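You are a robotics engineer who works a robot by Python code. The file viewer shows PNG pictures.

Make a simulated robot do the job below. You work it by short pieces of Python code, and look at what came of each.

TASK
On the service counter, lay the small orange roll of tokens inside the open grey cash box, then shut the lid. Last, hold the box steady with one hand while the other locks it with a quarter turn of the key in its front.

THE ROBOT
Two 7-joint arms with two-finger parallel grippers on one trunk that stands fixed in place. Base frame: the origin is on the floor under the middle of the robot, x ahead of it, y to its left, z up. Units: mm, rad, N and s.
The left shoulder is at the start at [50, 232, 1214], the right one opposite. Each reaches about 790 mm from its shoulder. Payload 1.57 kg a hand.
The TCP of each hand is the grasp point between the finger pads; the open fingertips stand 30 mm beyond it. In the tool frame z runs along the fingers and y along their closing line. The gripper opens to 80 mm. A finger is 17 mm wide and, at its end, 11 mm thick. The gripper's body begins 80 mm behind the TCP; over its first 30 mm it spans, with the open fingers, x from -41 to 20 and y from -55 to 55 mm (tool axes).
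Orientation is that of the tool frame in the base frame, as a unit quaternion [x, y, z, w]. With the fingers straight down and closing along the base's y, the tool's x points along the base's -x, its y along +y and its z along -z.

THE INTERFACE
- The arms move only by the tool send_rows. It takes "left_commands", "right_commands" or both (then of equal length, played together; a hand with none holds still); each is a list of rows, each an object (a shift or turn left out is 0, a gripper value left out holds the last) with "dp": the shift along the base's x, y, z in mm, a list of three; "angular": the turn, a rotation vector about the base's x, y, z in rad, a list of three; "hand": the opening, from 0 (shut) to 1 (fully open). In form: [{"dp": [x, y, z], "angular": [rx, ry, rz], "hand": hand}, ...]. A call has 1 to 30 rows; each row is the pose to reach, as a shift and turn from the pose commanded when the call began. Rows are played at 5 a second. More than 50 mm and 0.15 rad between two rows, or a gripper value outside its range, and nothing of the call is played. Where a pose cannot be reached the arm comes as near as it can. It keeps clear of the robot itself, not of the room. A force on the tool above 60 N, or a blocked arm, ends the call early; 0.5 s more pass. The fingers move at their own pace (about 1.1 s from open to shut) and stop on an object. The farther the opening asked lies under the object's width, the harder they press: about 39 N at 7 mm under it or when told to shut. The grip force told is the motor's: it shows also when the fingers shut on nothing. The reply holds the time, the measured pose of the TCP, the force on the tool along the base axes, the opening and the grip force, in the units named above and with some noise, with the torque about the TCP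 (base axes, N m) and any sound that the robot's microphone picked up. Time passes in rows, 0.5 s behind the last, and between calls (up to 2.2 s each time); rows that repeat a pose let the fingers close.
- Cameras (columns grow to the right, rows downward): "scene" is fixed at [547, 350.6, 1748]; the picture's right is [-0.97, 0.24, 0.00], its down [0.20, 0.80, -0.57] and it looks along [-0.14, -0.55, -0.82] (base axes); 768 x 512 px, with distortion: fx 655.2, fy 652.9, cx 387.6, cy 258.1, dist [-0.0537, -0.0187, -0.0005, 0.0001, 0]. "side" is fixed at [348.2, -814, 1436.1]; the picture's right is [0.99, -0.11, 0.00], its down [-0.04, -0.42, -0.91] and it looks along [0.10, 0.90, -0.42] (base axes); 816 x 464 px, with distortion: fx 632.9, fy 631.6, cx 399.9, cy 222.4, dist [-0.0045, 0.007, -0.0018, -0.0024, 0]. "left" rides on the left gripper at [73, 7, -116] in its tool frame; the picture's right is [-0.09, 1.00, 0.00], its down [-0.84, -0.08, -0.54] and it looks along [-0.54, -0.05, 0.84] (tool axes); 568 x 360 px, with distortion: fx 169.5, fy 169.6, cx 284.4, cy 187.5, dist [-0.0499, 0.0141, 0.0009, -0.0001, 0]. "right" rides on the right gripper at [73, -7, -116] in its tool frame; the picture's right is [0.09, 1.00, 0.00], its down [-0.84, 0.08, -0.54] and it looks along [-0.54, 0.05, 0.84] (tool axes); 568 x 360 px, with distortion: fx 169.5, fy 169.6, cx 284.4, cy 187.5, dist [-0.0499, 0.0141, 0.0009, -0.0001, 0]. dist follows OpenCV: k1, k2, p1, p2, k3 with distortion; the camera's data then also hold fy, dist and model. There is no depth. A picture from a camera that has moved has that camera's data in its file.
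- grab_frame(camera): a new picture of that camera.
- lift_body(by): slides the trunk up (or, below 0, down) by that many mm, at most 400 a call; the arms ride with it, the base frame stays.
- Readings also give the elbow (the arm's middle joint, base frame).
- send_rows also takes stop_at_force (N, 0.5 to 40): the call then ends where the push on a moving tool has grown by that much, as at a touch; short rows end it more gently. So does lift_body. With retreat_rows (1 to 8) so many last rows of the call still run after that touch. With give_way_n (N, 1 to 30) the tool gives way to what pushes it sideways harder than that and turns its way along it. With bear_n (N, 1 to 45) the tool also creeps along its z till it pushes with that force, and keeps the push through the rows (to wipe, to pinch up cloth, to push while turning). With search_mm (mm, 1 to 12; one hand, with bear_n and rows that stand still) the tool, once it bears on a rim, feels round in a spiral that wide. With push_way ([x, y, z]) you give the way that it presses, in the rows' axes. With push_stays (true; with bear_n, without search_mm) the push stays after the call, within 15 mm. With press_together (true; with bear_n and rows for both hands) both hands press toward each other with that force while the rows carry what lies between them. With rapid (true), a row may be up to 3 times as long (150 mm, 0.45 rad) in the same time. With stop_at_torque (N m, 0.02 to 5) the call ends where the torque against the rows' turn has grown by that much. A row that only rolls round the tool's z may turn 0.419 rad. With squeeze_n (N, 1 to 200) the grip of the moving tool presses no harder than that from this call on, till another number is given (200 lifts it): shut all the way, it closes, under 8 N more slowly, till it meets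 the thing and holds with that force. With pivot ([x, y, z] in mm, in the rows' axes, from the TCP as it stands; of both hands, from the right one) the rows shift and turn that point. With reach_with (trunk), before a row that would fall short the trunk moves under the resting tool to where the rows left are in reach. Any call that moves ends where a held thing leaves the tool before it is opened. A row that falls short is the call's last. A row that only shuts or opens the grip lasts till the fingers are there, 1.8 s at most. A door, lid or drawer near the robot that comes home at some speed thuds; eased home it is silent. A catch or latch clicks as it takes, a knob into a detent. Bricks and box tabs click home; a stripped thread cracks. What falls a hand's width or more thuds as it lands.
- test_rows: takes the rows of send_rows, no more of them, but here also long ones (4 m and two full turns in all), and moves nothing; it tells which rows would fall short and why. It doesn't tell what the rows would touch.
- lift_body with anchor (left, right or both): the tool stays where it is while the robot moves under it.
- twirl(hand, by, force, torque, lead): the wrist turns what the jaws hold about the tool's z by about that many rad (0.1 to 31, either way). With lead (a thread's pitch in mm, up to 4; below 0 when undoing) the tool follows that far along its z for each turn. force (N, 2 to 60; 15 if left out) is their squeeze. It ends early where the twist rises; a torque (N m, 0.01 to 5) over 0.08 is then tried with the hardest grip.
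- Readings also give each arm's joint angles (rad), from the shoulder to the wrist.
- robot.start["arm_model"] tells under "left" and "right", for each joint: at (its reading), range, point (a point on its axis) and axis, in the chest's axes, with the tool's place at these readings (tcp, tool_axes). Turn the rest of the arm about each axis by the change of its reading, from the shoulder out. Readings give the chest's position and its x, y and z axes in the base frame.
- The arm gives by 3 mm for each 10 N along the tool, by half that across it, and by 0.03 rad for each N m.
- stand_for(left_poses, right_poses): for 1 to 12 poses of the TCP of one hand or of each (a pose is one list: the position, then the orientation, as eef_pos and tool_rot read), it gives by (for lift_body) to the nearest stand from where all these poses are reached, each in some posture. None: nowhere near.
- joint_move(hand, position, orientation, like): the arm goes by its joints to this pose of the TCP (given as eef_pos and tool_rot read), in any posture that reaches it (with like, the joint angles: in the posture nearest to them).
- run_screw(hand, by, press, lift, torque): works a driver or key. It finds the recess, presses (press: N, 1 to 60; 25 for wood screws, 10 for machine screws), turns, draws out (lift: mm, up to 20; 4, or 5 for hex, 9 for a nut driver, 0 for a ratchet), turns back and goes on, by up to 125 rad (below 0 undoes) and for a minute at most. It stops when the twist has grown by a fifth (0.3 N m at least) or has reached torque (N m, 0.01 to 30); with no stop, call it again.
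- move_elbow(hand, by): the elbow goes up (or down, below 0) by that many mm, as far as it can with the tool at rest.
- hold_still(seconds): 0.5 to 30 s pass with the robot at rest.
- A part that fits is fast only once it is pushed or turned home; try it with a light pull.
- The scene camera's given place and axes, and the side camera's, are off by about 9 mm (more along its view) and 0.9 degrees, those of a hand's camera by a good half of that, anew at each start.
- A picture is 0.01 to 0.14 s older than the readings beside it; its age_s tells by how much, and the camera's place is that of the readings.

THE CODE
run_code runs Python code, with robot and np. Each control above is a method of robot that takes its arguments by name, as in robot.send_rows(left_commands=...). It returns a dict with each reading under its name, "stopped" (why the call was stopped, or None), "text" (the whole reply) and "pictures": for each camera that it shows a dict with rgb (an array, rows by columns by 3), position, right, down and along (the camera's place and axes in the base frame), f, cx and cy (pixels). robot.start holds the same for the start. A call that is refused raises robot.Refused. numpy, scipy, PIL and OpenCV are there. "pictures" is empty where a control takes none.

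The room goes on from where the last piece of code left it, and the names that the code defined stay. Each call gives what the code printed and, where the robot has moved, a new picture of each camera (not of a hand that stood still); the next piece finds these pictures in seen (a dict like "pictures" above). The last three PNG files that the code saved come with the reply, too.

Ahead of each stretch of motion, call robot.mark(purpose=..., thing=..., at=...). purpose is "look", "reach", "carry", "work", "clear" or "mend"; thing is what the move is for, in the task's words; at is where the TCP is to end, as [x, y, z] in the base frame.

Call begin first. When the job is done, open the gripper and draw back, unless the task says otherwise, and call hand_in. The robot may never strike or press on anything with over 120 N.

Request:
begin()

```text
The code runs in /workdir/runs/start0.
time: 0.0
left_eef_pos: [343.2, 59.1, 1325.8]
left_tool_rot: [0.0, 1.0, -0.001, 0.0]
left_wrist_force: [-0.1, 0.5, -0.5]
left_torque: [0.01, 0.02, -0.02]
left_finger_gap: 80.2
left_grasp_force: 0.0
left_joint angles: [2.374, 0.309, -1.527, 1.405, -0.824, 1.936, -1.881]
left_elbow: [246.6, 304.3, 1419.8]
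right_eef_pos: [336.7, -236.7, 1234.8]
right_tool_rot: [0.0, 1.0, 0.001, 0.0]
right_wrist_force: [0.0, 0.0, -0.1]
right_torque: [-0.02, 0.03, 0.0]
right_finger_gap: 80.1
right_grasp_force: 0.0
right_joint angles: [2.105, 0.939, -1.391, 1.909, -1.026, 2.011, -2.014]
right_elbow: [210.1, -458.3, 1314.5]
trunk travel left (down, up): [-383.0, 60.0]
chest position: [-0.4, 0.2, 1213.6]
chest axes: [[1.0, 0.0, 0.0], [0.0, 1.0, 0.0], [0.0, 0.0, 1.0]]
at 0 s; pictures: scene, right, left, side
```

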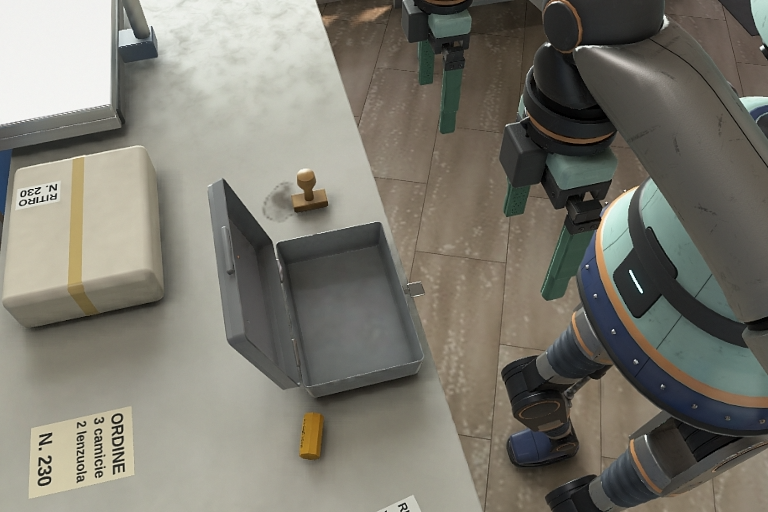

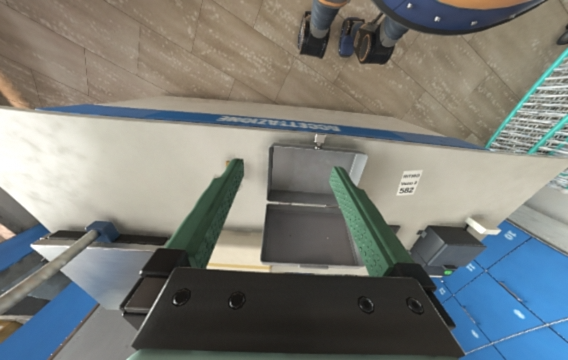

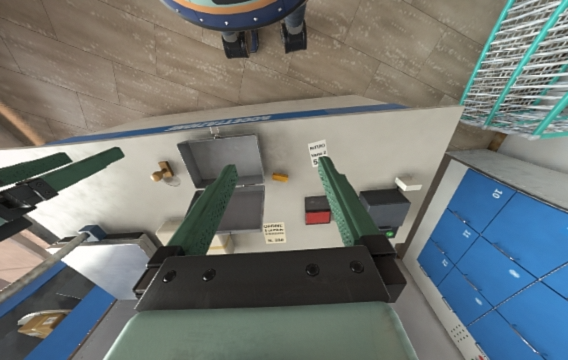

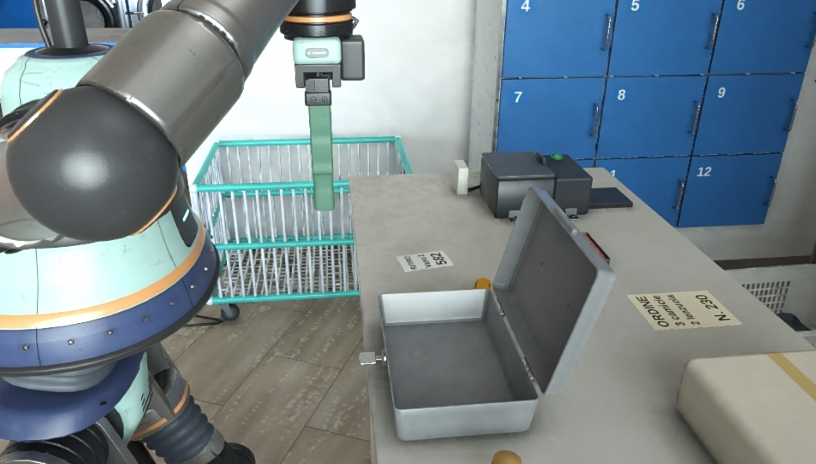

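```python
import numpy as np, cv2, json
from PIL import Image
S=robot.start
print(S.keys())
print(S['text'])
print(json.dumps(S['arm_model'],default=lambda o:o.tolist() if hasattr(o,'tolist') else str(o)))
for k,p in S['pictures'].items():
    print(k,{a:(b if a!='rgb' else b.shape) for a,b in p.items()})
def crop(p,x0,y0,x1,y1,s,name,grid=True):
    im=p['rgb'][y0:y1,x0:x1]
    im=cv2.resize(im,None,fx=s,fy=s,interpolation=cv2.INTER_CUBIC).copy()
    if grid:
        st=10 if s>=6 else 20
        for x in range((x0//st+1)*st,x1,st):
            X=int((x-x0+0.5)*s); cv2.line(im,(X,0),(X,8),(255,0,0),1); cv2.putText(im,str(x),(X-12,20),0,0.35,(255,0,0),1)
        for y in range((y0//st+1)*st,y1,st):
            Y=int((y-y0+0.5)*s); cv2.line(im,(0,Y),(8,Y),(255,0,0),1); cv2.putText(im,str(y),(10,Y+4),0,0.35,(255,0,0),1)
    Image.fromarray(im).save(name)
P=S['pictures']
crop(P['scene'],190,150,450,480,4,'a.png')
crop(P['side'],340,170,640,464,4,'b.png')
```

```text
dict_keys(['stopped', 'text', 'time', 'left_eef_pos', 'left_tool_rot', 'left_wrist_force', 'left_torque', 'left_finger_gap', 'left_grasp_force', 'left_joint angles', 'left_elbow', 'right_eef_pos', 'right_tool_rot', 'right_wrist_force', 'right_torque', 'right_finger_gap', 'right_grasp_force', 'right_joint angles', 'right_elbow', 'trunk travel left (down, up)', 'chest position', 'chest axes', 'pictures', 'arm_model'])
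time: 0.0
left_eef_pos: [343.2, 59.1, 1325.8]
left_tool_rot: [0.0, 1.0, -0.001, 0.0]
left_wrist_force: [-0.1, 0.5, -0.5]
left_torque: [0.01, 0.02, -0.02]
left_finger_gap: 80.2
left_grasp_force: 0.0
left_joint angles: [2.374, 0.309, -1.527, 1.405, -0.824, 1.936, -1.881]
left_elbow: [246.6, 304.3, 1419.8]
right_eef_pos: [336.7, -236.7, 1234.8]
right_tool_rot: [0.0, 1.0, 0.001, 0.0]
right_wrist_force: [0.0, 0.0, -0.1]
right_torque: [-0.02, 0.03, 0.0]
right_finger_gap: 80.1
right_grasp_force: 0.0
right_joint angles: [2.105, 0.939, -1.391, 1.909, -1.026, 2.011, -2.014]
right_elbow: [210.1, -458.3, 1314.5]
trunk travel left (down, up): [-383.0, 60.0]
chest position: [-0.4, 0.2, 1213.6]
chest axes: [[1.0, 0.0, 0.0], [0.0, 1.0, 0.0], [0.0, 0.0, 1.0]]
{"left": {"at": [2.3733, 0.30875, -1.52769, 1.40482, -0.82397, 1.93574, -1.88216], "range": [[-1.15192, 2.96706], [-0.40143, 2.56563], [-2.56563, 2.56563], [0.03491, 2.51327], [-2.86234, 2.86234], [-2.00713, 2.00713], [-3.00197, 3.00197]], "point": [[50.0, 167.7, 0.0], [50.0, 232.1, 0.0], [108.5, 258.9, 60.5], [248.6, 302.6, 206.7], [287.2, 230.7, 252.1], [342.8, 58.4, 321.4], [342.8, 58.4, 266.4]], "axis": [[0.0, -1.0, 0.0], [-0.7191, 0.0, 0.6949], [-0.6621, -0.3039, -0.6851], [0.7275, -0.0411, -0.6849], [-0.2868, 0.8886, -0.358], [0.9516, 0.3074, 0.0004], [-0.0008, 0.001, 1.0]], "slides": [false, false, false, false, false, false, false], "tcp": [343.0, 58.2, 111.4], "tool_axes": [[-1.0, -0.0011, -0.0008], [-0.0011, 1.0, -0.001], [0.0008, -0.001, -1.0]]}, "right": {"at": [2.10399, 0.93881, -1.39033, 1.90991, -1.02556, 2.00992, -2.01411], "range": [[-1.15192, 2.96706], [-0.40143, 2.56563], [-2.56563, 2.56563], [0.03491, 2.51327], [-2.86234, 2.86234], [-2.00713, 2.00713], [-3.00197, 3.00197]], "point": [[50.0, -167.7, 0.0], [50.0, -232.1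, 0.0], [94.9, -303.4, 26.5], [211.7, -458.1, 99.6], [260.7, -395.0, 147.9], [336.1, -236.7, 230.5], [336.2, -236.7, 175.5]], "axis": [[0.0, -1.0, 0.0], [0.5083, 0.0, -0.8612], [0.5087, -0.8069, 0.3003], [-0.6248, -0.1061, 0.7735], [0.3893, 0.8165, 0.4264], [-0.9027, 0.4302, 0.0003], [0.0003, 0.0013, -1.0]], "slides": [false, false, false, false, false, false, false], "tcp": [336.2, -236.5, 20.5], "tool_axes": [[-1.0, 0.0015, -0.0003], [0.0015, 1.0, 0.0013], [0.0003, 0.0013, -1.0]]}}
scene {'position': array([ 547. ,  350.6, 1748. ]), 'right': array([-0.9697,  0.2445,  0.    ]), 'down': array([ 0.2012,  0.7981, -0.5679]), 'along': array([-0.1388, -0.5506, -0.8231]), 'f': 655.2, 'cx': 387.6, 'cy': 258.1, 'fy': 652.9, 'dist': array([-0.0537, -0.0187, -0.0005,  0.0001,  0.    ]), 'model': 'radial', 'age_s': 0.094, 'rgb': (512, 768, 3)}
right {'position': array([ 263. , -243.9, 1349.4]), 'right': array([-0.0908,  0.9959,  0.0028]), 'down': array([0.837 , 0.0747, 0.5421]), 'along': array([ 0.5397,  0.0515, -0.8403]), 'f': 169.5, 'cx': 284.4, 'cy': 187.5, 'fy': 169.6, 'dist': array([-0.0499,  0.0141,  0.0009, -0.0001,  0.    ]), 'model': 'radial', 'age_s': 0.034, 'rgb': (360, 568, 3)}
left {'position': array([ 269.9,   65.4, 1442.4]), 'right': array([ 0.091 ,  0.9958, -0.0013]), 'down': array([ 0.8361, -0.0757,  0.5433]), 'along': array([ 0.541 , -0.0505, -0.8395]), 'f': 169.5, 'cx': 284.4, 'cy': 187.5, 'fy': 169.6, 'dist': array([-0.0499,  0.0141,  0.0009, -0.0001,  0.    ]), 'model': 'radial', 'age_s': 0.046, 'rgb': (360, 568, 3)}
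side {'position': array([ 348.2, -814. , 1436.1]), 'right': array([ 0.9944, -0.1057,  0.    ]), 'down': array([-0.0443, -0.4167, -0.908 ]), 'along': array([ 0.096 ,  0.9029, -0.419 ]), 'f': 632.9, 'cx': 399.9, 'cy': 222.4, 'fy': 631.6, 'dist': array([-0.0045,  0.007 , -0.0018, -0.0024,  0.    ]), 'model': 'radial', 'age_s': 0.092, 'rgb': (464, 816, 3)}
at 0 s; pictures: a.png, b.png
```

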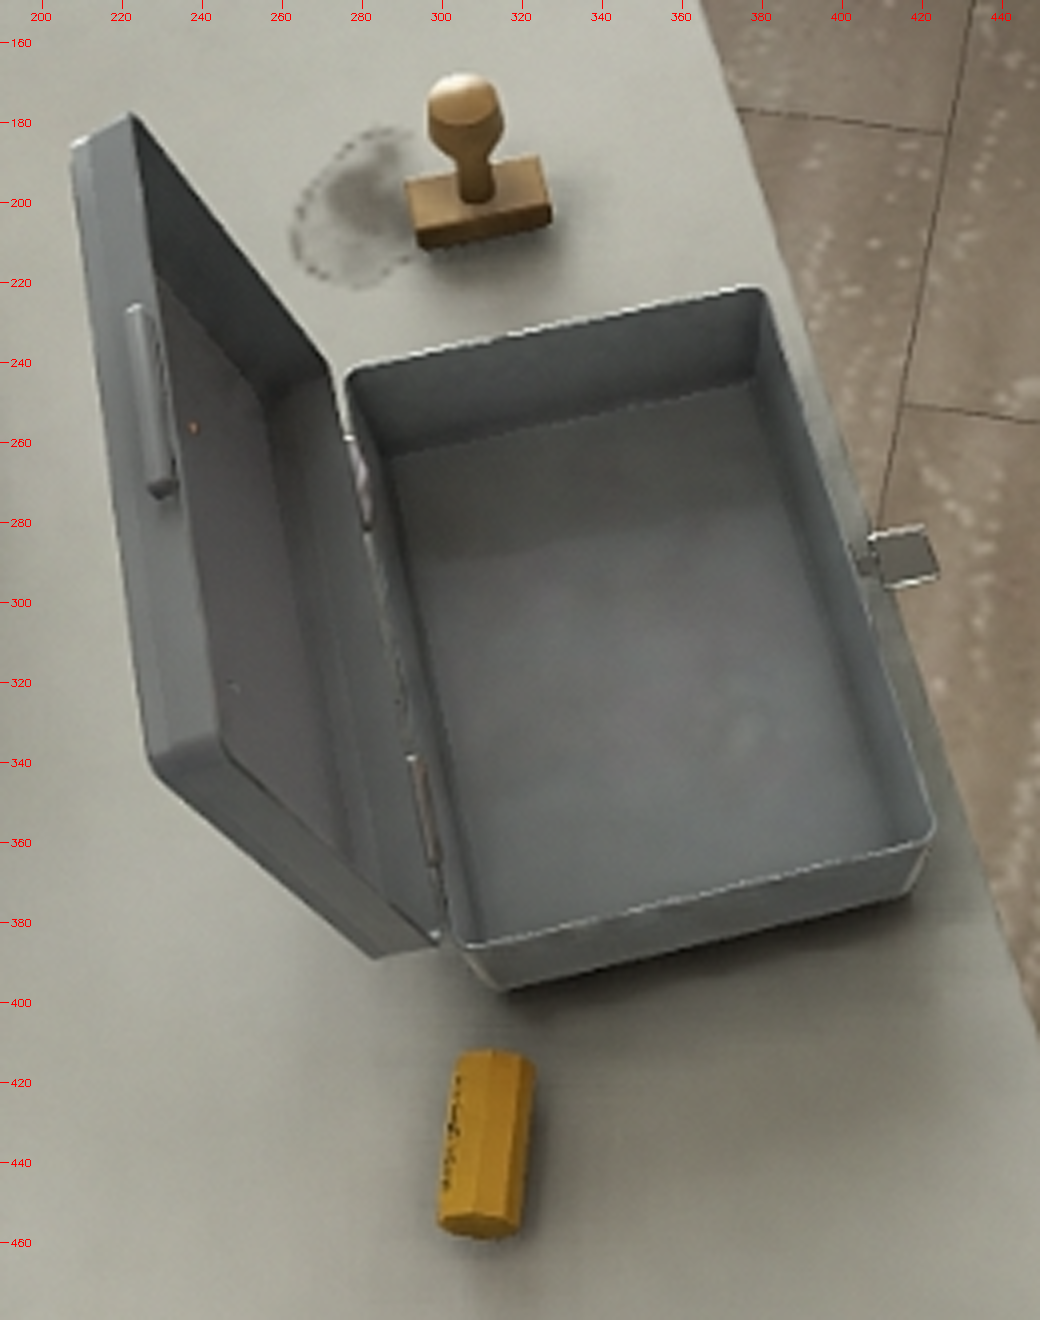

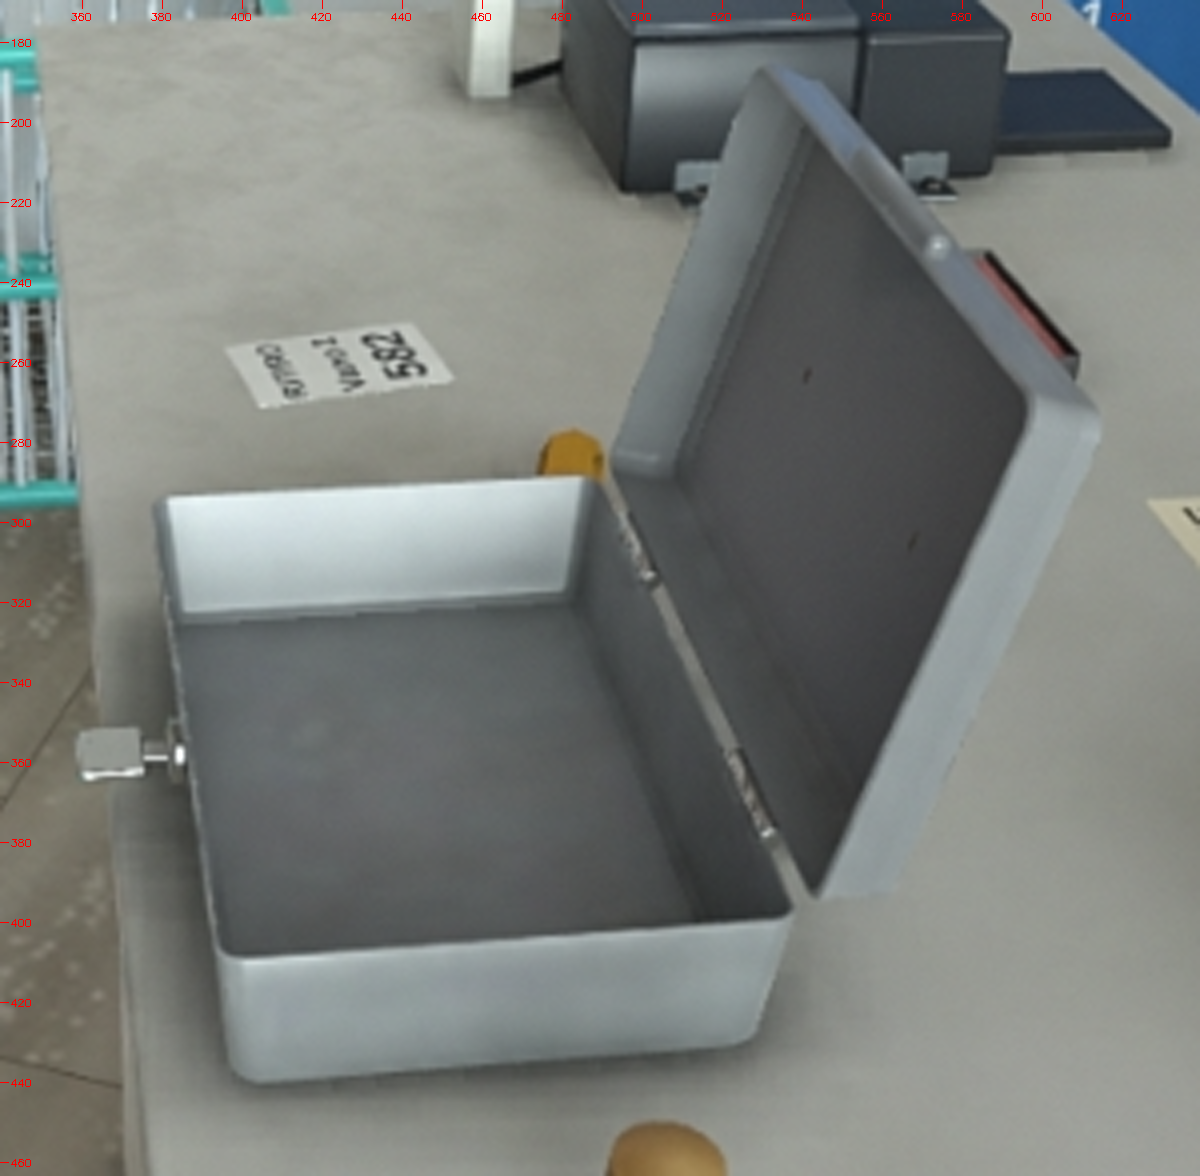

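```python
crop(P['right'],210,120,440,290,5,'a.png')
crop(P['left'],140,110,350,260,6,'b.png')
crop(P['scene'],400,0,640,310,4,'c.png')
```

```text
at 0 s; pictures: a.png, b.png, c.png
```

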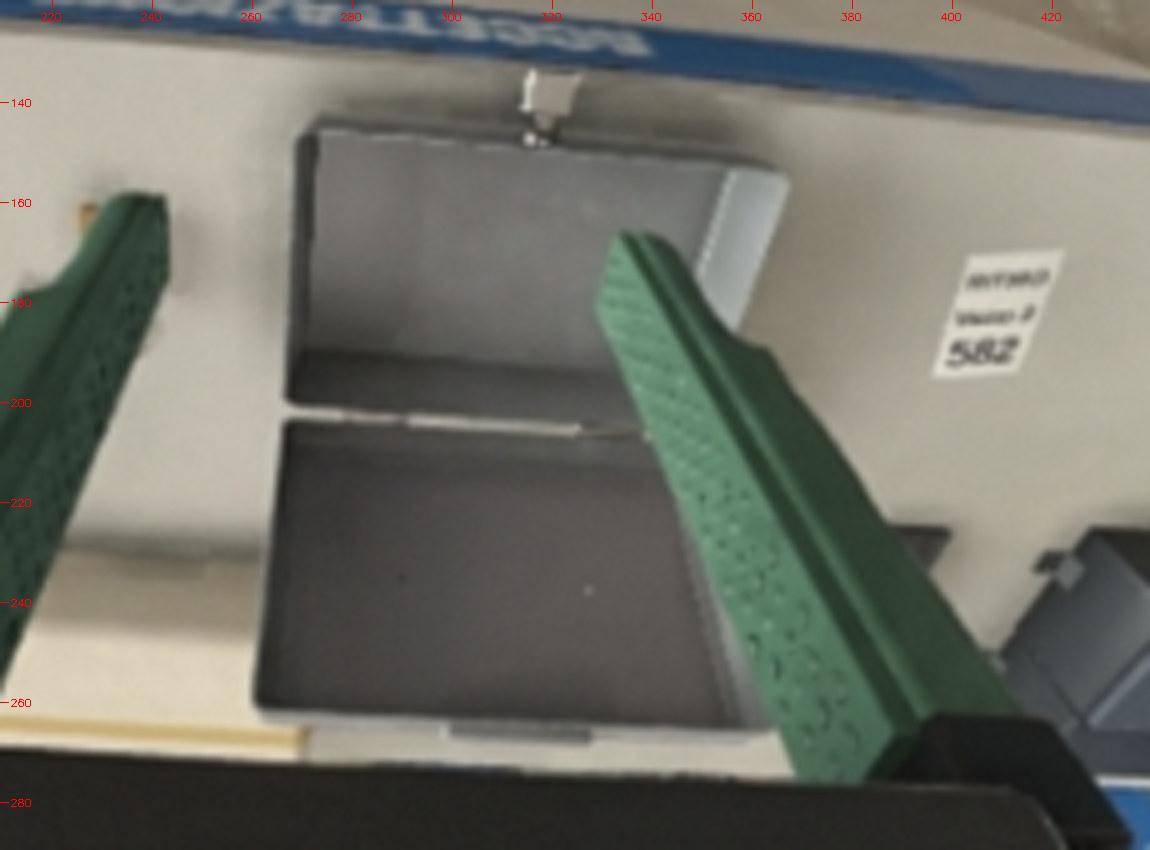

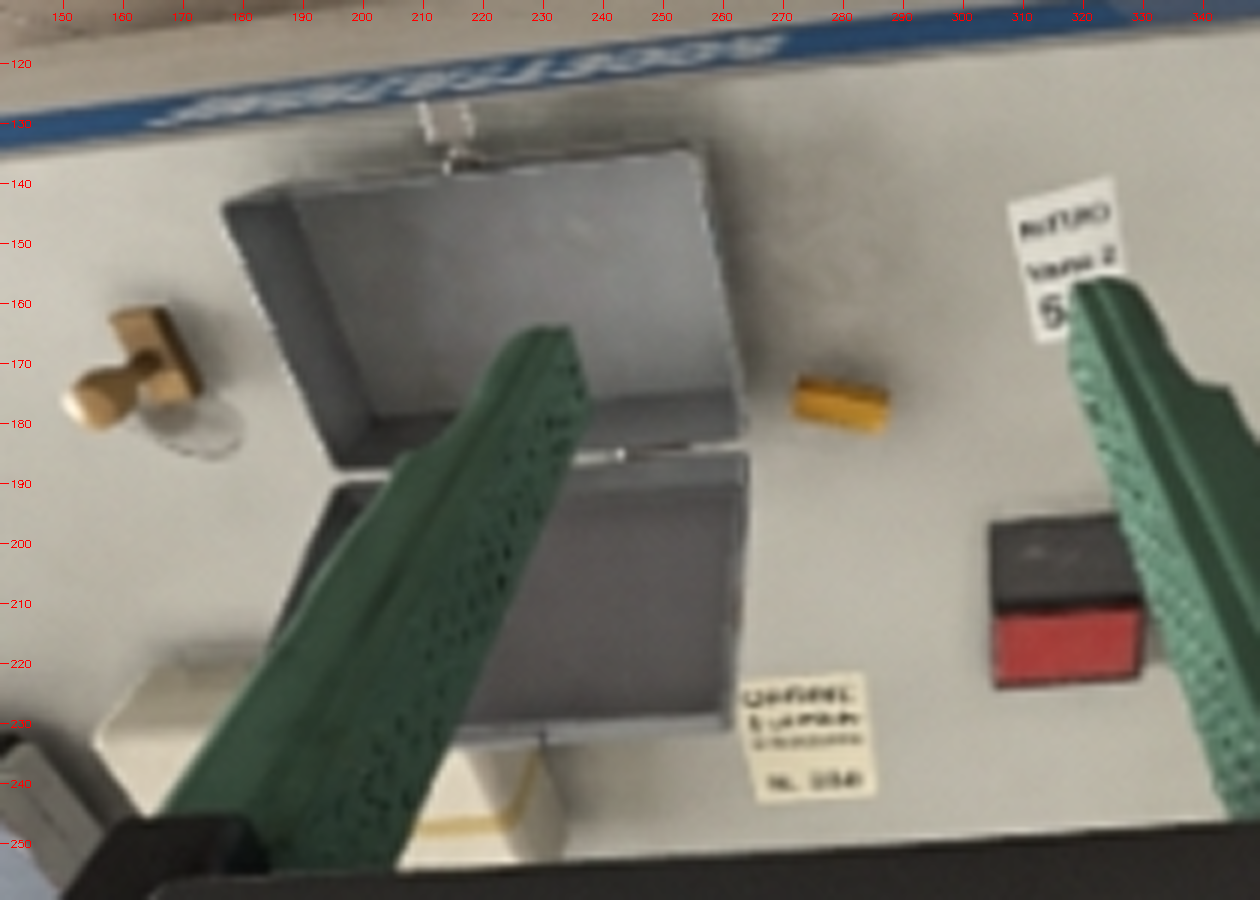

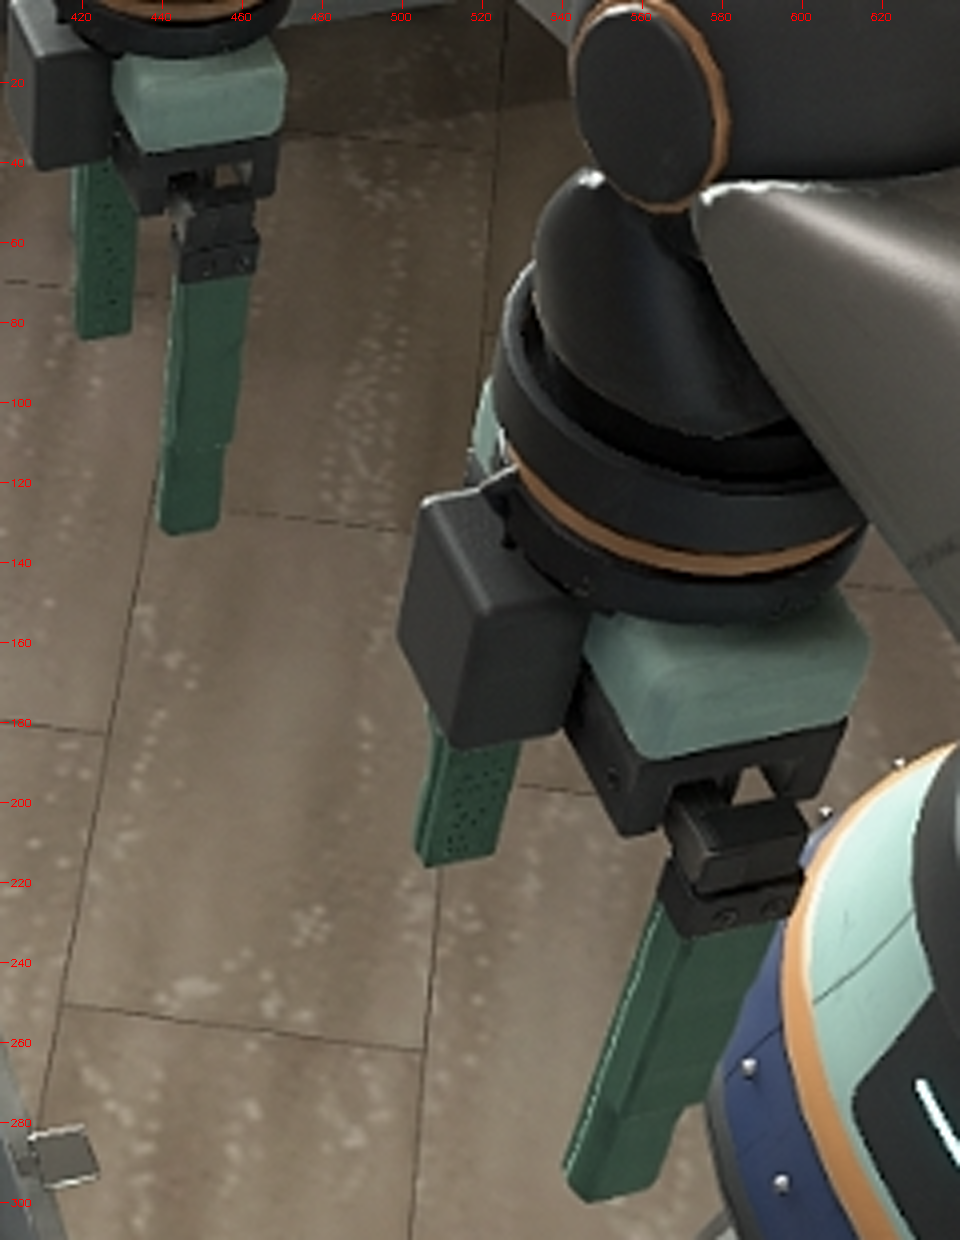

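```python
from scipy.spatial.transform import Rotation as R
from scipy.optimize import least_squares
def camR(p):
    M=np.array([p['right'],p['down'],p['along']],float)
    u,_,vt=np.linalg.svd(M); return u@vt
def proj(p,X,c=None):
    X=np.atleast_2d(np.array(X,float))
    Y=(X-p['position'])@camR(p).T
    if c is not None: Y=R.from_rotvec(c[3:]).apply(Y-c[:3])
    x=Y[:,0]/Y[:,2]; y=Y[:,1]/Y[:,2]; k1,k2,p1,p2,k3=p['dist']; r=x*x+y*y
    d=1+k1*r+k2*r*r
    xd=x*d+2*p1*x*y+p2*(r+2*x*x); yd=y*d+p1*(r+2*y*y)+2*p2*x*y
    return np.c_[p['f']*xd+p['cx'],p['fy']*yd+p['cy']]
def ray(p,uv,c=None):
    K=np.array([[p['f'],0,p['cx']],[0,p['fy'],p['cy']],[0,0,1]])
    n=cv2.undistortPoints(np.array([[uv]],float),K,np.array(p['dist'],float))[0,0]
    d=np.array([n[0],n[1],1.]); o=np.zeros(3)
    if c is not None: d=R.from_rotvec(c[3:]).inv().apply(d); o=c[:3]
    M=camR(p); d=M.T@d
    return p['position']+M.T@o, d/np.linalg.norm(d)
def onz(p,uv,z,c=None):
    o,d=ray(p,uv,c); return o+d*(z-o[2])/d[2]
def tri(rs):
    A=sum(np.eye(3)-np.outer(d,d) for o,d in rs); b=sum((np.eye(3)-np.outer(d,d))@o for o,d in rs)
    return np.linalg.solve(A,b)
def cc(x0,y0,s): return lambda X,Y:(X/s+x0-.5,Y/s+y0-.5)
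sc=cc(190,150,4); sd=cc(340,170,4); rc=cc(210,120,5); lc=cc(140,110,6); s2=cc(400,0,4)
obs={
'BR':dict(scene=sc(343,370),side=sd(797,915),right=rc(284,402),left=lc(335,470)),
'FR':dict(scene=sc(765,285),side=sd(220,959),right=rc(298,130),left=lc(219,197)),
'FL':dict(scene=sc(938,838),side=sd(153,498),right=rc(792,171),left=lc(698,148)),
'BL':dict(scene=sc(452,950),side=sd(597,475),left=lc(750,440)),
'LR':dict(scene=sc(130,112),side=sd(1033,398),right=rc(253,708)),
'LL':dict(scene=sc(220,742),side=sd(762,66),left=lc(730,712)),
'key':dict(scene=sc(903,556),side=sd(110,751),right=rc(550,92),left=lc(447,122)),
'p1':dict(side=sd(225,349),right=rc(1065,249),left=lc(1113,177)),
'p2':dict(side=sd(414,323),right=rc(1022,372)),
'p3':dict(side=sd(455,379),right=rc(932,377),left=lc(1037,342)),
'p4':dict(side=sd(262,408),right=rc(968,255),left=lc(1007,203),scene=(414,495)),
'o1':dict(scene=(134.5,475),side=(627,294.5),left=lc(865,672)),
'o2':dict(scene=(28,498),side=(708,290),left=lc(878,796)),
'o3':dict(scene=(30.5,421),side=(742,324),left=lc(757,802)),
'o4':dict(scene=(132,406),side=(655,330)),
'stamp':dict(scene=sc(465,110),side=sd(667,1175),left=lc(95,402)),
}
known=[('scene',s2(104,337),[336.7,-236.7-41,1204.8]),('scene',s2(190,533),[336.7,-236.7+48,1204.8]),
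('scene',s2(460,862),[343.2,59.1-41,1295.8]),('scene',s2(618,1195),[343.2,59.1+48,1295.8]),('side',(324,209.5),[336.7,-236.7-48,1204.8])]
cams=['scene','side','right','left']; names=list(obs)
X0=np.array([tri([ray(P[c],uv) for c,uv in obs[n].items()]) for n in names])
for c,uv,X in known: print(c,uv,proj(P[c],X))
sig=dict(scene=1,side=1,right=.55,left=.55)
def res(v):
    C={c:v[6*i:6*i+6] for i,c in enumerate(cams)}; X=v[24:].reshape(-1,3); r=[]
    for n,x in zip(names,X):
        for c,uv in obs[n].items(): r+=list((proj(P[c],x,C[c])[0]-uv)/0.7)
    for c,uv,x in known: r+=list((proj(P[c],x,C[c])[0]-uv)/2.0)
    for c in cams: r+=list(C[c][:3]/(np.array([5,5,8])*sig[c]))+list(C[c][3:]/(0.009*sig[c]))
    z=np.array([x[2] for n,x in zip(names,X) if n[0] in 'po']); r+=list((z-z.mean())/.5)
    z=X[:4,2]; r+=list((z-z.mean())/.5)
    return np.array(r)
o=least_squares(res,np.r_[np.zeros(24),X0.ravel()],loss='soft_l1',x_scale='jac')
C={c:o.x[6*i:6*i+6] for i,c in enumerate(cams)}; XX=dict(zip(names,o.x[24:].reshape(-1,3)))
np.set_printoptions(precision=3,suppress=True)
for n,x0 in zip(names,X0): print(n,x0.round(1),XX[n].round(1),{c:(proj(P[c],XX[n],C[c])[0]-uv).round(1).tolist() for c,uv in obs[n].items()})
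print(C)
for c,uv,X in known: print(c,uv,proj(P[c],X,C[c]))
```

```text
scene (425.5, 83.75) [[427.52383277  72.06008868]]
scene (447.0, 132.75) [[448.51050409 119.75255108]]
scene (514.5, 215.0) [[517.88984204 202.73618298]]
scene (554.0, 298.25) [[556.21549055 284.16451263]]
side (324, 209.5) [[325.49463135 211.34885299]]
BR [ 565.5 -266.6  949.2] [ 563.8 -270.4  954.8] {'scene': [0.4, 0.2], 'side': [0.0, 0.2], 'right': [-0.1, 0.3], 'left': [0.1, 0.4]}
FR [ 400.7 -265.7  949.3] [ 400.1 -270.   954.7] {'scene': [-0.3, 0.6], 'side': [-0.3, -0.1], 'right': [-0.4, -0.3], 'left': [-0.3, 0.5]}
FL [400.3 -20.2 950.1] [399.9 -25.8 954.7] {'scene': [0.4, 0.0], 'side': [-0.0, 0.2], 'right': [0.0, 0.6], 'left': [-0.1, 0.4]}
BL [566.5 -20.7 948.7] [564.9 -26.  954.6] {'scene': [0.7, -0.0], 'side': [0.7, -0.3], 'left': [-0.2, 0.2]}
LR [ 617.4 -260.2 1112.4] [ 611.8 -267.4 1117.1] {'scene': [-0.1, -0.2], 'side': [0.0, 0.0], 'right': [0.3, -0.3]}
LL [ 614.2  -22.7 1111. ] [ 612.1  -27.6 1115.2] {'scene': [0.2, 0.1], 'side': [0.3, -0.2], 'left': [-0.4, -0.2]}
key [ 378.1 -144.4  931.6] [ 377.2 -148.9  936.3] {'scene': [0.2, -0.2], 'side': [0.4, 0.0], 'right': [0.0, 0.1], 'left': [0.4, -0.6]}
p1 [444.  180.6 909.6] [447.4 186.8 901.1] {'side': [0.1, 0.1], 'right': [-0.1, -0.1], 'left': [0.2, -0.2]}
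p2 [539.1 217.7 896.9] [535.9 204.9 901. ] {'side': [-0.1, -0.4], 'right': [-0.4, -0.1]}
p3 [539.5 140.2 910. ] [544.5 146.6 901.2] {'side': [0.1, 0.4], 'right': [-0.0, -0.2], 'left': [0.5, 0.1]}
p4 [458.4 135.9 897.5] [457.  130.5 901.1] {'side': [-0.3, 0.3], 'right': [0.4, -0.1], 'left': [0.7, -0.3], 'scene': [-0.5, -0.1]}
o1 [807.5  23.4 893.6] [803.7  18.1 901. ] {'scene': [-0.5, -0.2], 'side': [-0.8, -0.1], 'left': [-0.1, 0.2]}
o2 [947.   21.9 893.6] [942.2  16.9 901. ] {'scene': [-0.3, -0.3], 'side': [-0.4, -0.2], 'left': [0.0, -0.0]}
o3 [943.  -80.6 897. ] [940.1 -84.2 901.4] {'scene': [1.5, 4.2], 'side': [1.2, 0.4], 'left': [-0.3, -0.0]}
o4 [810.3 -67.3 891.7] [803.1 -81.4 900.9] {'scene': [-0.5, -0.5], 'side': [-0.4, -0.5]}
stamp [ 498.3 -370.6  965.1] [ 497.4 -375.5  971.2] {'scene': [-0.3, -0.1], 'side': [-0.2, 0.0], 'left': [0.1, 0.1]}
{'scene': array([ 2.941, -5.57 ,  1.087, -0.011,  0.001, -0.004]), 'side': array([ 0.891,  1.064,  1.935,  0.001,  0.001, -0.001]), 'right': array([-0.819, -0.309,  4.017, -0.001,  0.003,  0.001]), 'left': array([ 1.882,  1.825, -3.163,  0.003, -0.005, -0.   ])}
scene (425.5, 83.75) [[425.283  83.951]]
scene (447.0, 132.75) [[446.339 131.696]]
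scene (514.5, 215.0) [[515.471 215.811]]
scene (554.0, 298.25) [[554.128 297.81 ]]
side (324, 209.5) [[324.729 209.44 ]]
at 0 s; pictures: none, as the robot has not moved
```

```python
def avg(cam,n=6):
    fs=[robot.grab_frame(camera=cam)['pictures'][cam] for i in range(n)]
    p=dict(fs[-1]); p['rgb']=np.mean([f['rgb'] for f in fs],0).round().astype(np.uint8); return p
A={c:avg(c) for c in ['scene','side']}
crop(A['scene'],285,400,340,470,14,'a.png')
crop(A['scene'],390,265,440,315,16,'b.png')
crop(A['side'],345,335,405,380,16,'c.png')
```

```text
at 0 s; pictures: a.png, b.png, c.png
```

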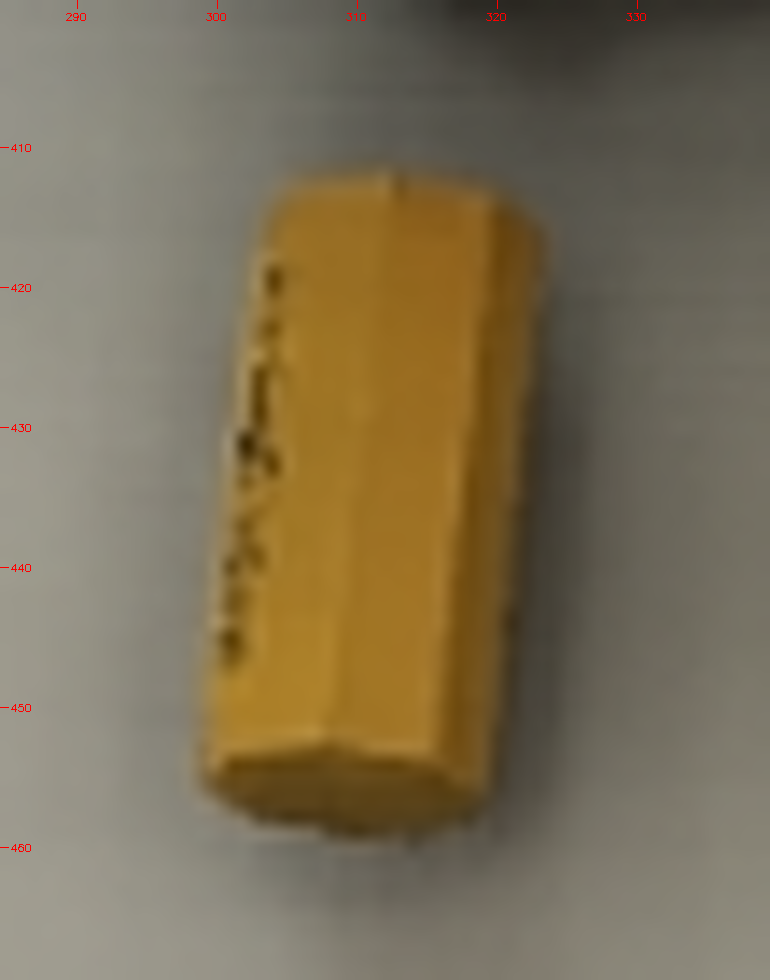

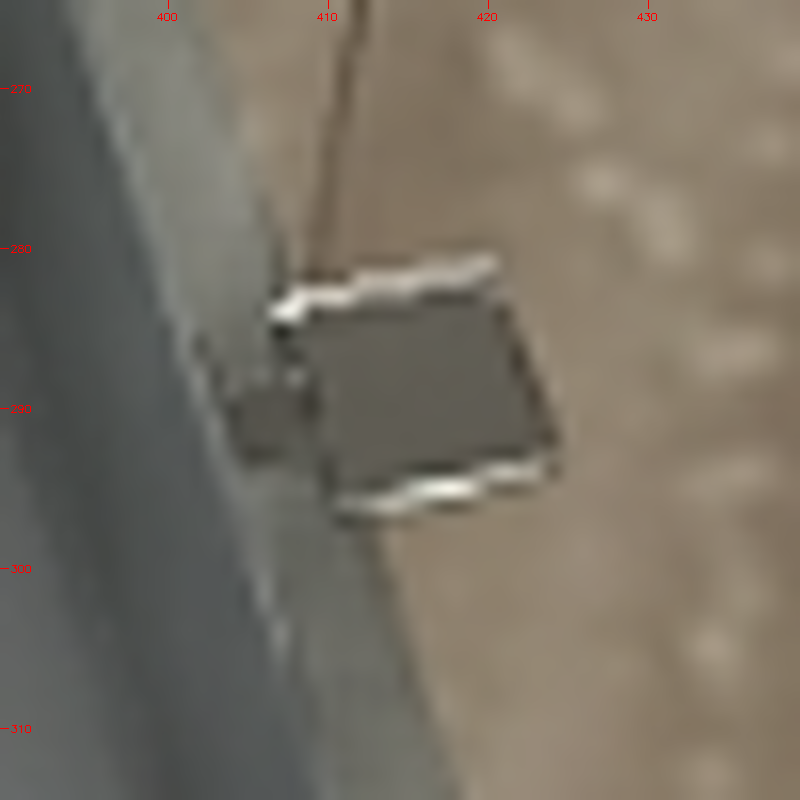

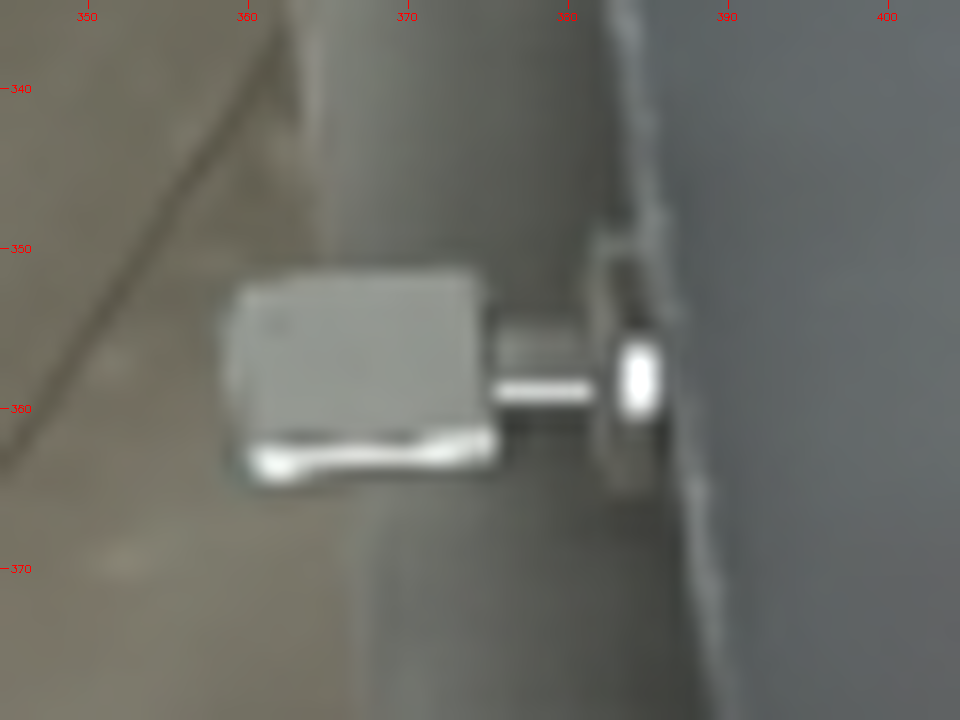

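```python
a=cc(285,400,14); b=cc(390,265,16); c_=cc(345,335,16)
def T(**k): return tri([ray(P[c],uv,C[c]) for c,uv in k.items()]).round(1)
def Z(c,uv,z): return onz(P[c],uv,z,C[c]).round(1)
print('roll +y end',T(scene=a(346,790),left=lc(886,412)),Z('scene',a(346,790),914))
print('roll -y end',T(scene=a(407,228),left=lc(795,398)),Z('scene',a(407,228),914))
for q in [(200,780),(492,798),(265,220),(549,240)]: print(Z('scene',a(*q),914))
print('top',T(scene=a(330,742),side=sd(575,431)))
for s_,d_ in [((270,305),(497,440)),((495,262),(245,458)),((562,470),(225,280)),((335,515),(478,268))]:
    print('key',T(scene=b(*s_),side=c_(*d_)))
print('shaft',T(scene=b(275,420),side=c_(545,365)))
print('lid outer R',T(scene=sc(70,140),side=sd(1102,420)))
print('lid outer L',T(scene=sc(150,770),side=sd(818,80)))
print('lid tab',T(scene=sc(135,305),side=sd(940,245)),T(scene=sc(160,490),side=sd(857,152)))
print('hinge',T(scene=sc(350,437),side=sd(768,832)),T(scene=sc(412,758),side=sd(648,578)))
print('counter edge',Z('scene',(319,0),901),Z('scene',(481,510),901),Z('side',(349,178),901),Z('side',(371,440),901))
print('parcel',[Z('scene',q,901) for q in [(164,298),(25,328)]], T(scene=(160,278),side=(688,360)))
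print('floor in box',T(scene=sc(920,880),side=sd(180,625)), Z('side',sd(370,612),903),Z('scene',sc(570,417),903))
```

```text
roll +y end [575.8  52.3 914.6] [575.7  52.4 914. ]
roll -y end [560.3  -0.4 915.9] [559.9  -0.3 914. ]
[588.6  48.2 914. ]
[562.7  56.5 914. ]
[573.   -4.4 914. ]
[547.    4.2 914. ]
top [575.4  52.5 927.5]
key [ 387.5 -160.1  936.4]
key [ 366.7 -159.7  936.2]
key [ 366.6 -136.2  936.1]
key [ 387.6 -136.7  935.9]
shaft [ 391.1 -148.7  935. ]
lid outer R [ 632.4 -266.9 1109.2]
lid outer L [ 632.6  -27.4 1108.9]
lid tab [ 617.8 -183.  1120.5] [ 617.5 -112.7 1119.4]
hinge [ 565.8 -237.   957.6] [565.5 -98.7 956.3]
counter edge [ 370.9 -960.7  901. ] [379.9 170.1 901. ] [376.8 594.7 901. ] [ 374.2 -257.9  901. ]
parcel [array([ 748.2, -248.8,  901. ]), array([ 958.6, -246.8,  901. ])] [ 744.  -242.2  969.2]
floor in box [405.4 -34.7 906. ] [479.7 -30.3 903. ] [ 481.4 -265.2  903. ]
at 0 s; pictures: none, as the robot has not moved
```

```python
def ori(z,x):
    z=np.array(z,float); z/=np.linalg.norm(z); x=np.array(x,float); x-=z*(x@z); x/=np.linalg.norm(x)
    return R.from_matrix(np.c_[x,np.cross(z,x),z])
def Rx(d): return R.from_euler('x',d,degrees=True)
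def Ry(d): return R.from_euler('y',d,degrees=True)
def Rz(d): return R.from_euler('z',d,degrees=True)
cur={h:(np.array(S[h+'_eef_pos']),R.from_quat(S[h+'_tool_rot'])) for h in ['left','right']}
def mkrows(h,poses):
    p0,r0=cur[h]; out=[]
    for q in poses:
        d=dict(dp=(np.array(q[0],float)-p0).tolist(),angular=(q[1]*r0.inv()).as_rotvec().tolist())
        if len(q)>2 and q[2] is not None: d['hand']=float(q[2])
        out.append(d)
    return out
def test(h,poses):
    try: return robot.test_rows(**{h+'_commands':mkrows(h,poses)})['text']
    except robot.Refused as e: return 'REF '+str(e)
K=np.array([377,-148.3,935.])
for h in ['right','left']:
  for sx in [1,-1]:
    r=ori([1,0,0],[0,sx,0])
    p=K+[-22,0,0]
    print(h,sx,test(h,[(p+[-30,0,0],r),(p,r),(p,Rx(45)*r),(p,Rx(90)*r),(p,r),(p,Rx(-90)*r)]))
    print(robot.stand_for(**{h+'_poses':[list(p)+list(r.as_quat())]})['text'])
```

```text
right 1 right hand would fall short: row 1, 2, 3, 4, 5, 6 (row 1: joint 4 at its end (1 is at the shoulder); short by 211.0 mm and 1.414 rad; another posture of the arm reaches the last pose; with reach_with the robot looks for a place from which the rows are in reach)
by: None
right -1 right hand would fall short: row 1, 2, 3, 4, 5, 6 (row 1: joint 4 at its end (1 is at the shoulder); short by 199.0 mm and 1.344 rad; another posture of the arm reaches the last pose; with reach_with the robot looks for a place from which the rows are in reach)
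by: 0.0
left 1 left hand would fall short: row 1, 2, 3, 4, 5, 6 (row 1: the arm would meet the robot's body; short by 211.0 mm and 0.995 rad; no clear posture reaches the last pose from here; with reach_with the robot looks for a place from which the rows are in reach)
by: None
left -1 left hand would fall short: row 1, 2, 3, 4, 5, 6 (row 1: the arm would meet the robot's body; short by 170.0 mm and 0.803 rad; no clear posture reaches the last pose from here; it does with the tool turned by [0.0, 0.0, -0.524] rad about the base axes; with reach_with the robot looks for a place from which the rows are in reach)
by: None
at 0 s; pictures: scene, side
```

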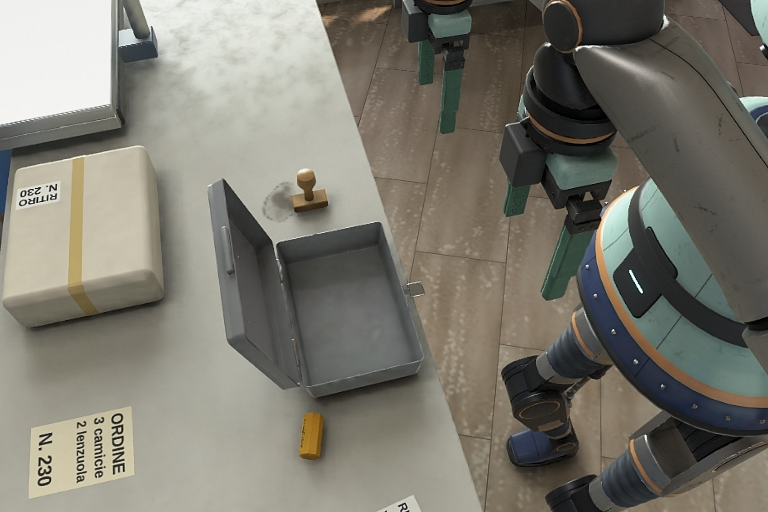

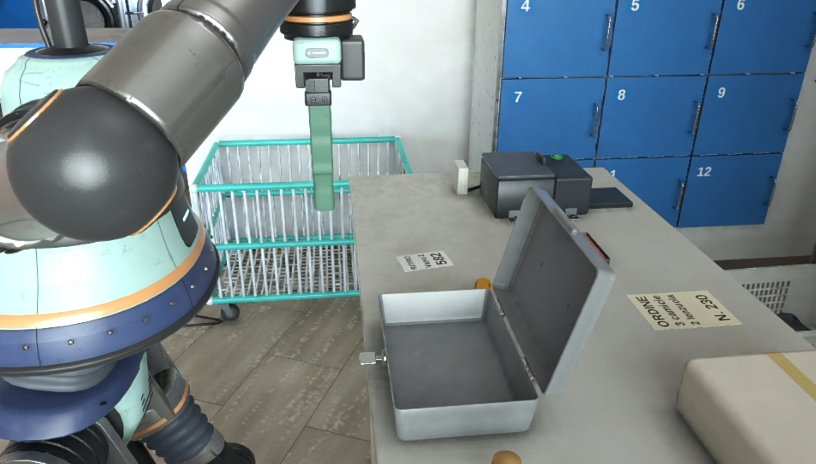

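```python
AM=S['arm_model']; chest=np.array(S['chest position'])
def fk(h,q,ch=None,full=False):
    m=AM[h]; ch=chest if ch is None else ch
    Rm=np.eye(3); t=np.zeros(3); pts=[]
    for i in range(7):
        a=np.array(m['axis'][i]); a=a/np.linalg.norm(a); p=np.array(m['point'][i])
        pts.append(Rm@p+t+ch)
        Ri=cv2.Rodrigues(a*(q[i]-m['at'][i]))[0]
        t=t+Rm@(p-Ri@p); Rm=Rm@Ri
    pos=Rm@np.array(m['tcp'])+t+ch; rot=Rm@np.array(m['tool_axes']).T
    return (pos,rot,pts) if full else (pos,rot)
def ik(h,p,r,q0,ch=None,w=0.5):
    rg=np.array(AM[h]['range']); Mr=r.as_matrix(); q0=np.clip(q0,rg[:,0]+1e-3,rg[:,1]-1e-3)
    def f(q):
        a,b=fk(h,q,ch); return np.r_[a-p,300*R.from_matrix(b@Mr.T).as_rotvec(),w*(q-q0)]
    o=least_squares(f,q0,bounds=(rg[:,0],rg[:,1]),max_nfev=60)
    return o.x,np.linalg.norm(o.fun[:6])
rng=np.random.default_rng(0)
rg=np.array(AM['right']['range'])
for xx in [355,330]:
  for dz in [0,60]:
    print('x',xx,'dz',dz)
    r=ori([1,0,0],[0,-1,0]); sols=[]
    for i in range(14):
        q,e=ik('right',np.array([xx,-148.3,935]),r,rng.uniform(rg[:,0],rg[:,1]),chest+[0,0,dz])
        if e<1: pts=fk('right',q,chest+[0,0,dz],True)[2]; print(q.round(2),pts[3].round(),pts[5].round())
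for xx in [330,345,355,362]:
  for ang in [-135,-90,-45,0,45,90,135,180]:
    r=Rx(ang)*ori([1,0,0],[0,-1,0])
    print(xx,ang,r.as_matrix()[:,0].round(1),robot.stand_for(right_poses=[[xx,-148.3,935]+list(r.as_quat())])['text'])
```

```text
x 355 dz 0
[ 0.68  0.73 -1.96  2.17  2.03  1.76 -2.87] [ 189. -415. 1028.] [ 145. -148.  935.]
[-0.77 -0.23 -0.19  2.17 -0.13  0.14 -1.74] [-134. -161.  994.] [ 145. -148.  935.]
[-0.75 -0.14 -0.24  2.17 -2.61 -0.16  0.78] [-133. -186.  987.] [ 145. -148.  935.]
[-0.79 -0.4  -0.1   2.17 -1.    0.25 -0.94] [-129. -115. 1010.] [ 145. -148.  935.]
[-0.78 -0.34 -0.13  2.17 -0.79  0.2  -1.13] [-132. -132. 1004.] [ 145. -148.  935.]
[-0.66  0.13 -0.4   2.17  1.3   0.4  -3.  ] [-115. -261.  970.] [ 145. -148.  935.]
[ 0.18  0.77 -1.4   2.17 -1.3  -1.4   0.14] [  93. -423.  993.] [ 145. -148.  935.]
[ 0.77  0.7  -2.06  2.17 -1.06 -1.83  0.31] [ 208. -407. 1037.] [ 145. -148.  935.]
[-0.75 -0.18 -0.22  2.17 -2.86 -0.15  1.02] [-134. -175.  990.] [ 145. -148.  935.]
x 355 dz 60
[ 2.97  2.53  2.12  1.94  1.59  1.1  -2.86] [  16. -387. 1025.] [ 145. -148.  935.]
[-0.59  0.16 -0.41  1.94  1.01  0.51 -2.64] [ -99. -270. 1021.] [ 145. -148.  935.]
[-0.69 -0.14 -0.18  1.94  0.17  0.32 -1.96] [-120. -186. 1036.] [ 145. -148.  935.]
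[ 0.92  0.48 -2.37  1.94 -0.86 -2.01  0.61] [ 254. -355. 1099.] [ 145. -148.  935.]
[ 2.9   2.57  2.2   1.94  1.55  1.04 -2.86] [   0. -379. 1022.] [ 145. -148.  935.]
[-0.67 -0.05 -0.25  1.94  0.5   0.35 -2.24] [-117. -212. 1031.] [ 145. -148.  935.]
[ 2.9   2.57  2.2   1.94 -1.59 -1.04  0.28] [   0. -379. 1022.] [ 145. -148.  935.]
[ 0.63  0.65 -2.    1.94 -1.12 -1.75  0.44] [ 187. -396. 1071.] [ 145. -148.  935.]
[ 2.9   2.56  2.2   1.94  1.55  1.04 -2.86] [   1. -379. 1022.] [ 145. -148.  935.]
[-0.71 -0.4  -0.    1.94 -0.71  0.39 -1.21] [-112. -117. 1055.] [ 145. -148.  935.]
[-0.65  0.   -0.29  1.94 -2.48 -0.38  0.77] [-114. -227. 1028.] [ 145. -148.  935.]
x 330 dz 0
[-0.62  0.37 -0.59  2.2  -1.74 -0.69  0.12] [ -98. -329.  977.] [ 120. -148.  935.]
[-0.84 -0.12 -0.26  2.2  -2.74 -0.22  0.91] [-154. -192. 1004.] [ 120. -148.  935.]
[-0.07  0.75 -1.22  2.2  -1.43 -1.3   0.11] [  40. -418.  985.] [ 120. -148.  935.]
[ 2.74  2.55  2.3   2.2  -1.57 -0.98  0.09] [ -38. -383.  975.] [ 120. -148.  935.]
[ 0.36  0.78 -1.69  2.2  -1.29 -1.61  0.18] [ 126. -425. 1004.] [ 120. -148.  935.]
[ 0.46  0.77 -1.81  2.2  -1.25 -1.68  0.2 ] [ 146. -423. 1010.] [ 120. -148.  935.]
x 330 dz 60
[-0.8  -0.4  -0.01  1.96  2.47 -0.45  1.89] [-130. -117. 1070.] [ 120. -148.  935.]
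[ 0.73  0.58 -2.2   1.96 -1.06 -1.93  0.48] [ 210. -380. 1075.] [ 120. -148.  935.]
[-0.31  0.59 -0.95  1.96  1.48  1.06 -2.84] [ -17. -381. 1028.] [ 120. -148.  935.]
[-0.8  -0.4  -0.01  1.96 -0.67  0.45 -1.25] [-130. -117. 1070.] [ 120. -148.  935.]
[ 0.08  0.71 -1.42  1.96 -1.44 -1.41  0.31] [  72. -410. 1039.] [ 120. -148.  935.]
[ 0.23  0.72 -1.6   1.96 -1.37 -1.52  0.33] [ 102. -411. 1045.] [ 120. -148.  935.]
[ 0.81  0.52 -2.31  1.96 -0.98 -2.01  0.53] [ 230. -366. 1083.] [ 120. -148.  935.]
[ 2.97  2.49  2.03  1.96 -1.57 -1.2   0.29] [  16. -396. 1031.] [ 120. -148.  935.]
[ 0.61  0.64 -2.06  1.96 -1.15 -1.82  0.42] [ 183. -394. 1066.] [ 120. -148.  935.]
[-0.79 -0.26 -0.11  1.96  2.86 -0.38  1.57] [-137. -154. 1059.] [ 120. -148.  935.]
[-0.77 -0.13 -0.2   1.96  0.16  0.37 -1.95] [-138. -191. 1050.] [ 120. -148.  935.]
330 -135 [0.  0.7 0.7] by: None
330 -90 [ 0. -0.  1.] by: None
330 -45 [ 0.  -0.7  0.7] by: None
330 0 [ 0. -1.  0.] by: None
330 45 [ 0.  -0.7 -0.7] by: None
330 90 [ 0. -0. -1.] by: None
330 135 [ 0.   0.7 -0.7] by: None
330 180 [ 0.  1. -0.] by: None
345 -135 [0.  0.7 0.7] by: None
345 -90 [ 0. -0.  1.] by: 0.0
345 -45 [ 0.  -0.7  0.7] by: 0.0
345 0 [ 0. -1.  0.] by: None
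345 45 [ 0.  -0.7 -0.7] by: None
345 90 [ 0. -0. -1.] by: None
345 135 [ 0.   0.7 -0.7] by: None
345 180 [ 0.  1. -0.] by: None
355 -135 [0.  0.7 0.7] by: 0.0
355 -90 [ 0. -0.  1.] by: 0.0
355 -45 [ 0.  -0.7  0.7] by: 0.0
355 0 [ 0. -1.  0.] by: 0.0
355 45 [ 0.  -0.7 -0.7] by: None
355 90 [ 0. -0. -1.] by: 0.0
355 135 [ 0.   0.7 -0.7] by: None
355 180 [ 0.  1. -0.] by: None
362 -135 [0.  0.7 0.7] by: 0.0
362 -90 [ 0. -0.  1.] by: 0.0
362 -45 [ 0.  -0.7  0.7] by: 0.0
362 0 [ 0. -1.  0.] by: 0.0
362 45 [ 0.  -0.7 -0.7] by: 0.0
362 90 [ 0. -0. -1.] by: 0.0
362 135 [ 0.   0.7 -0.7] by: None
362 180 [ 0.  1. -0.] by: None
at 0 s; pictures: scene, side
```

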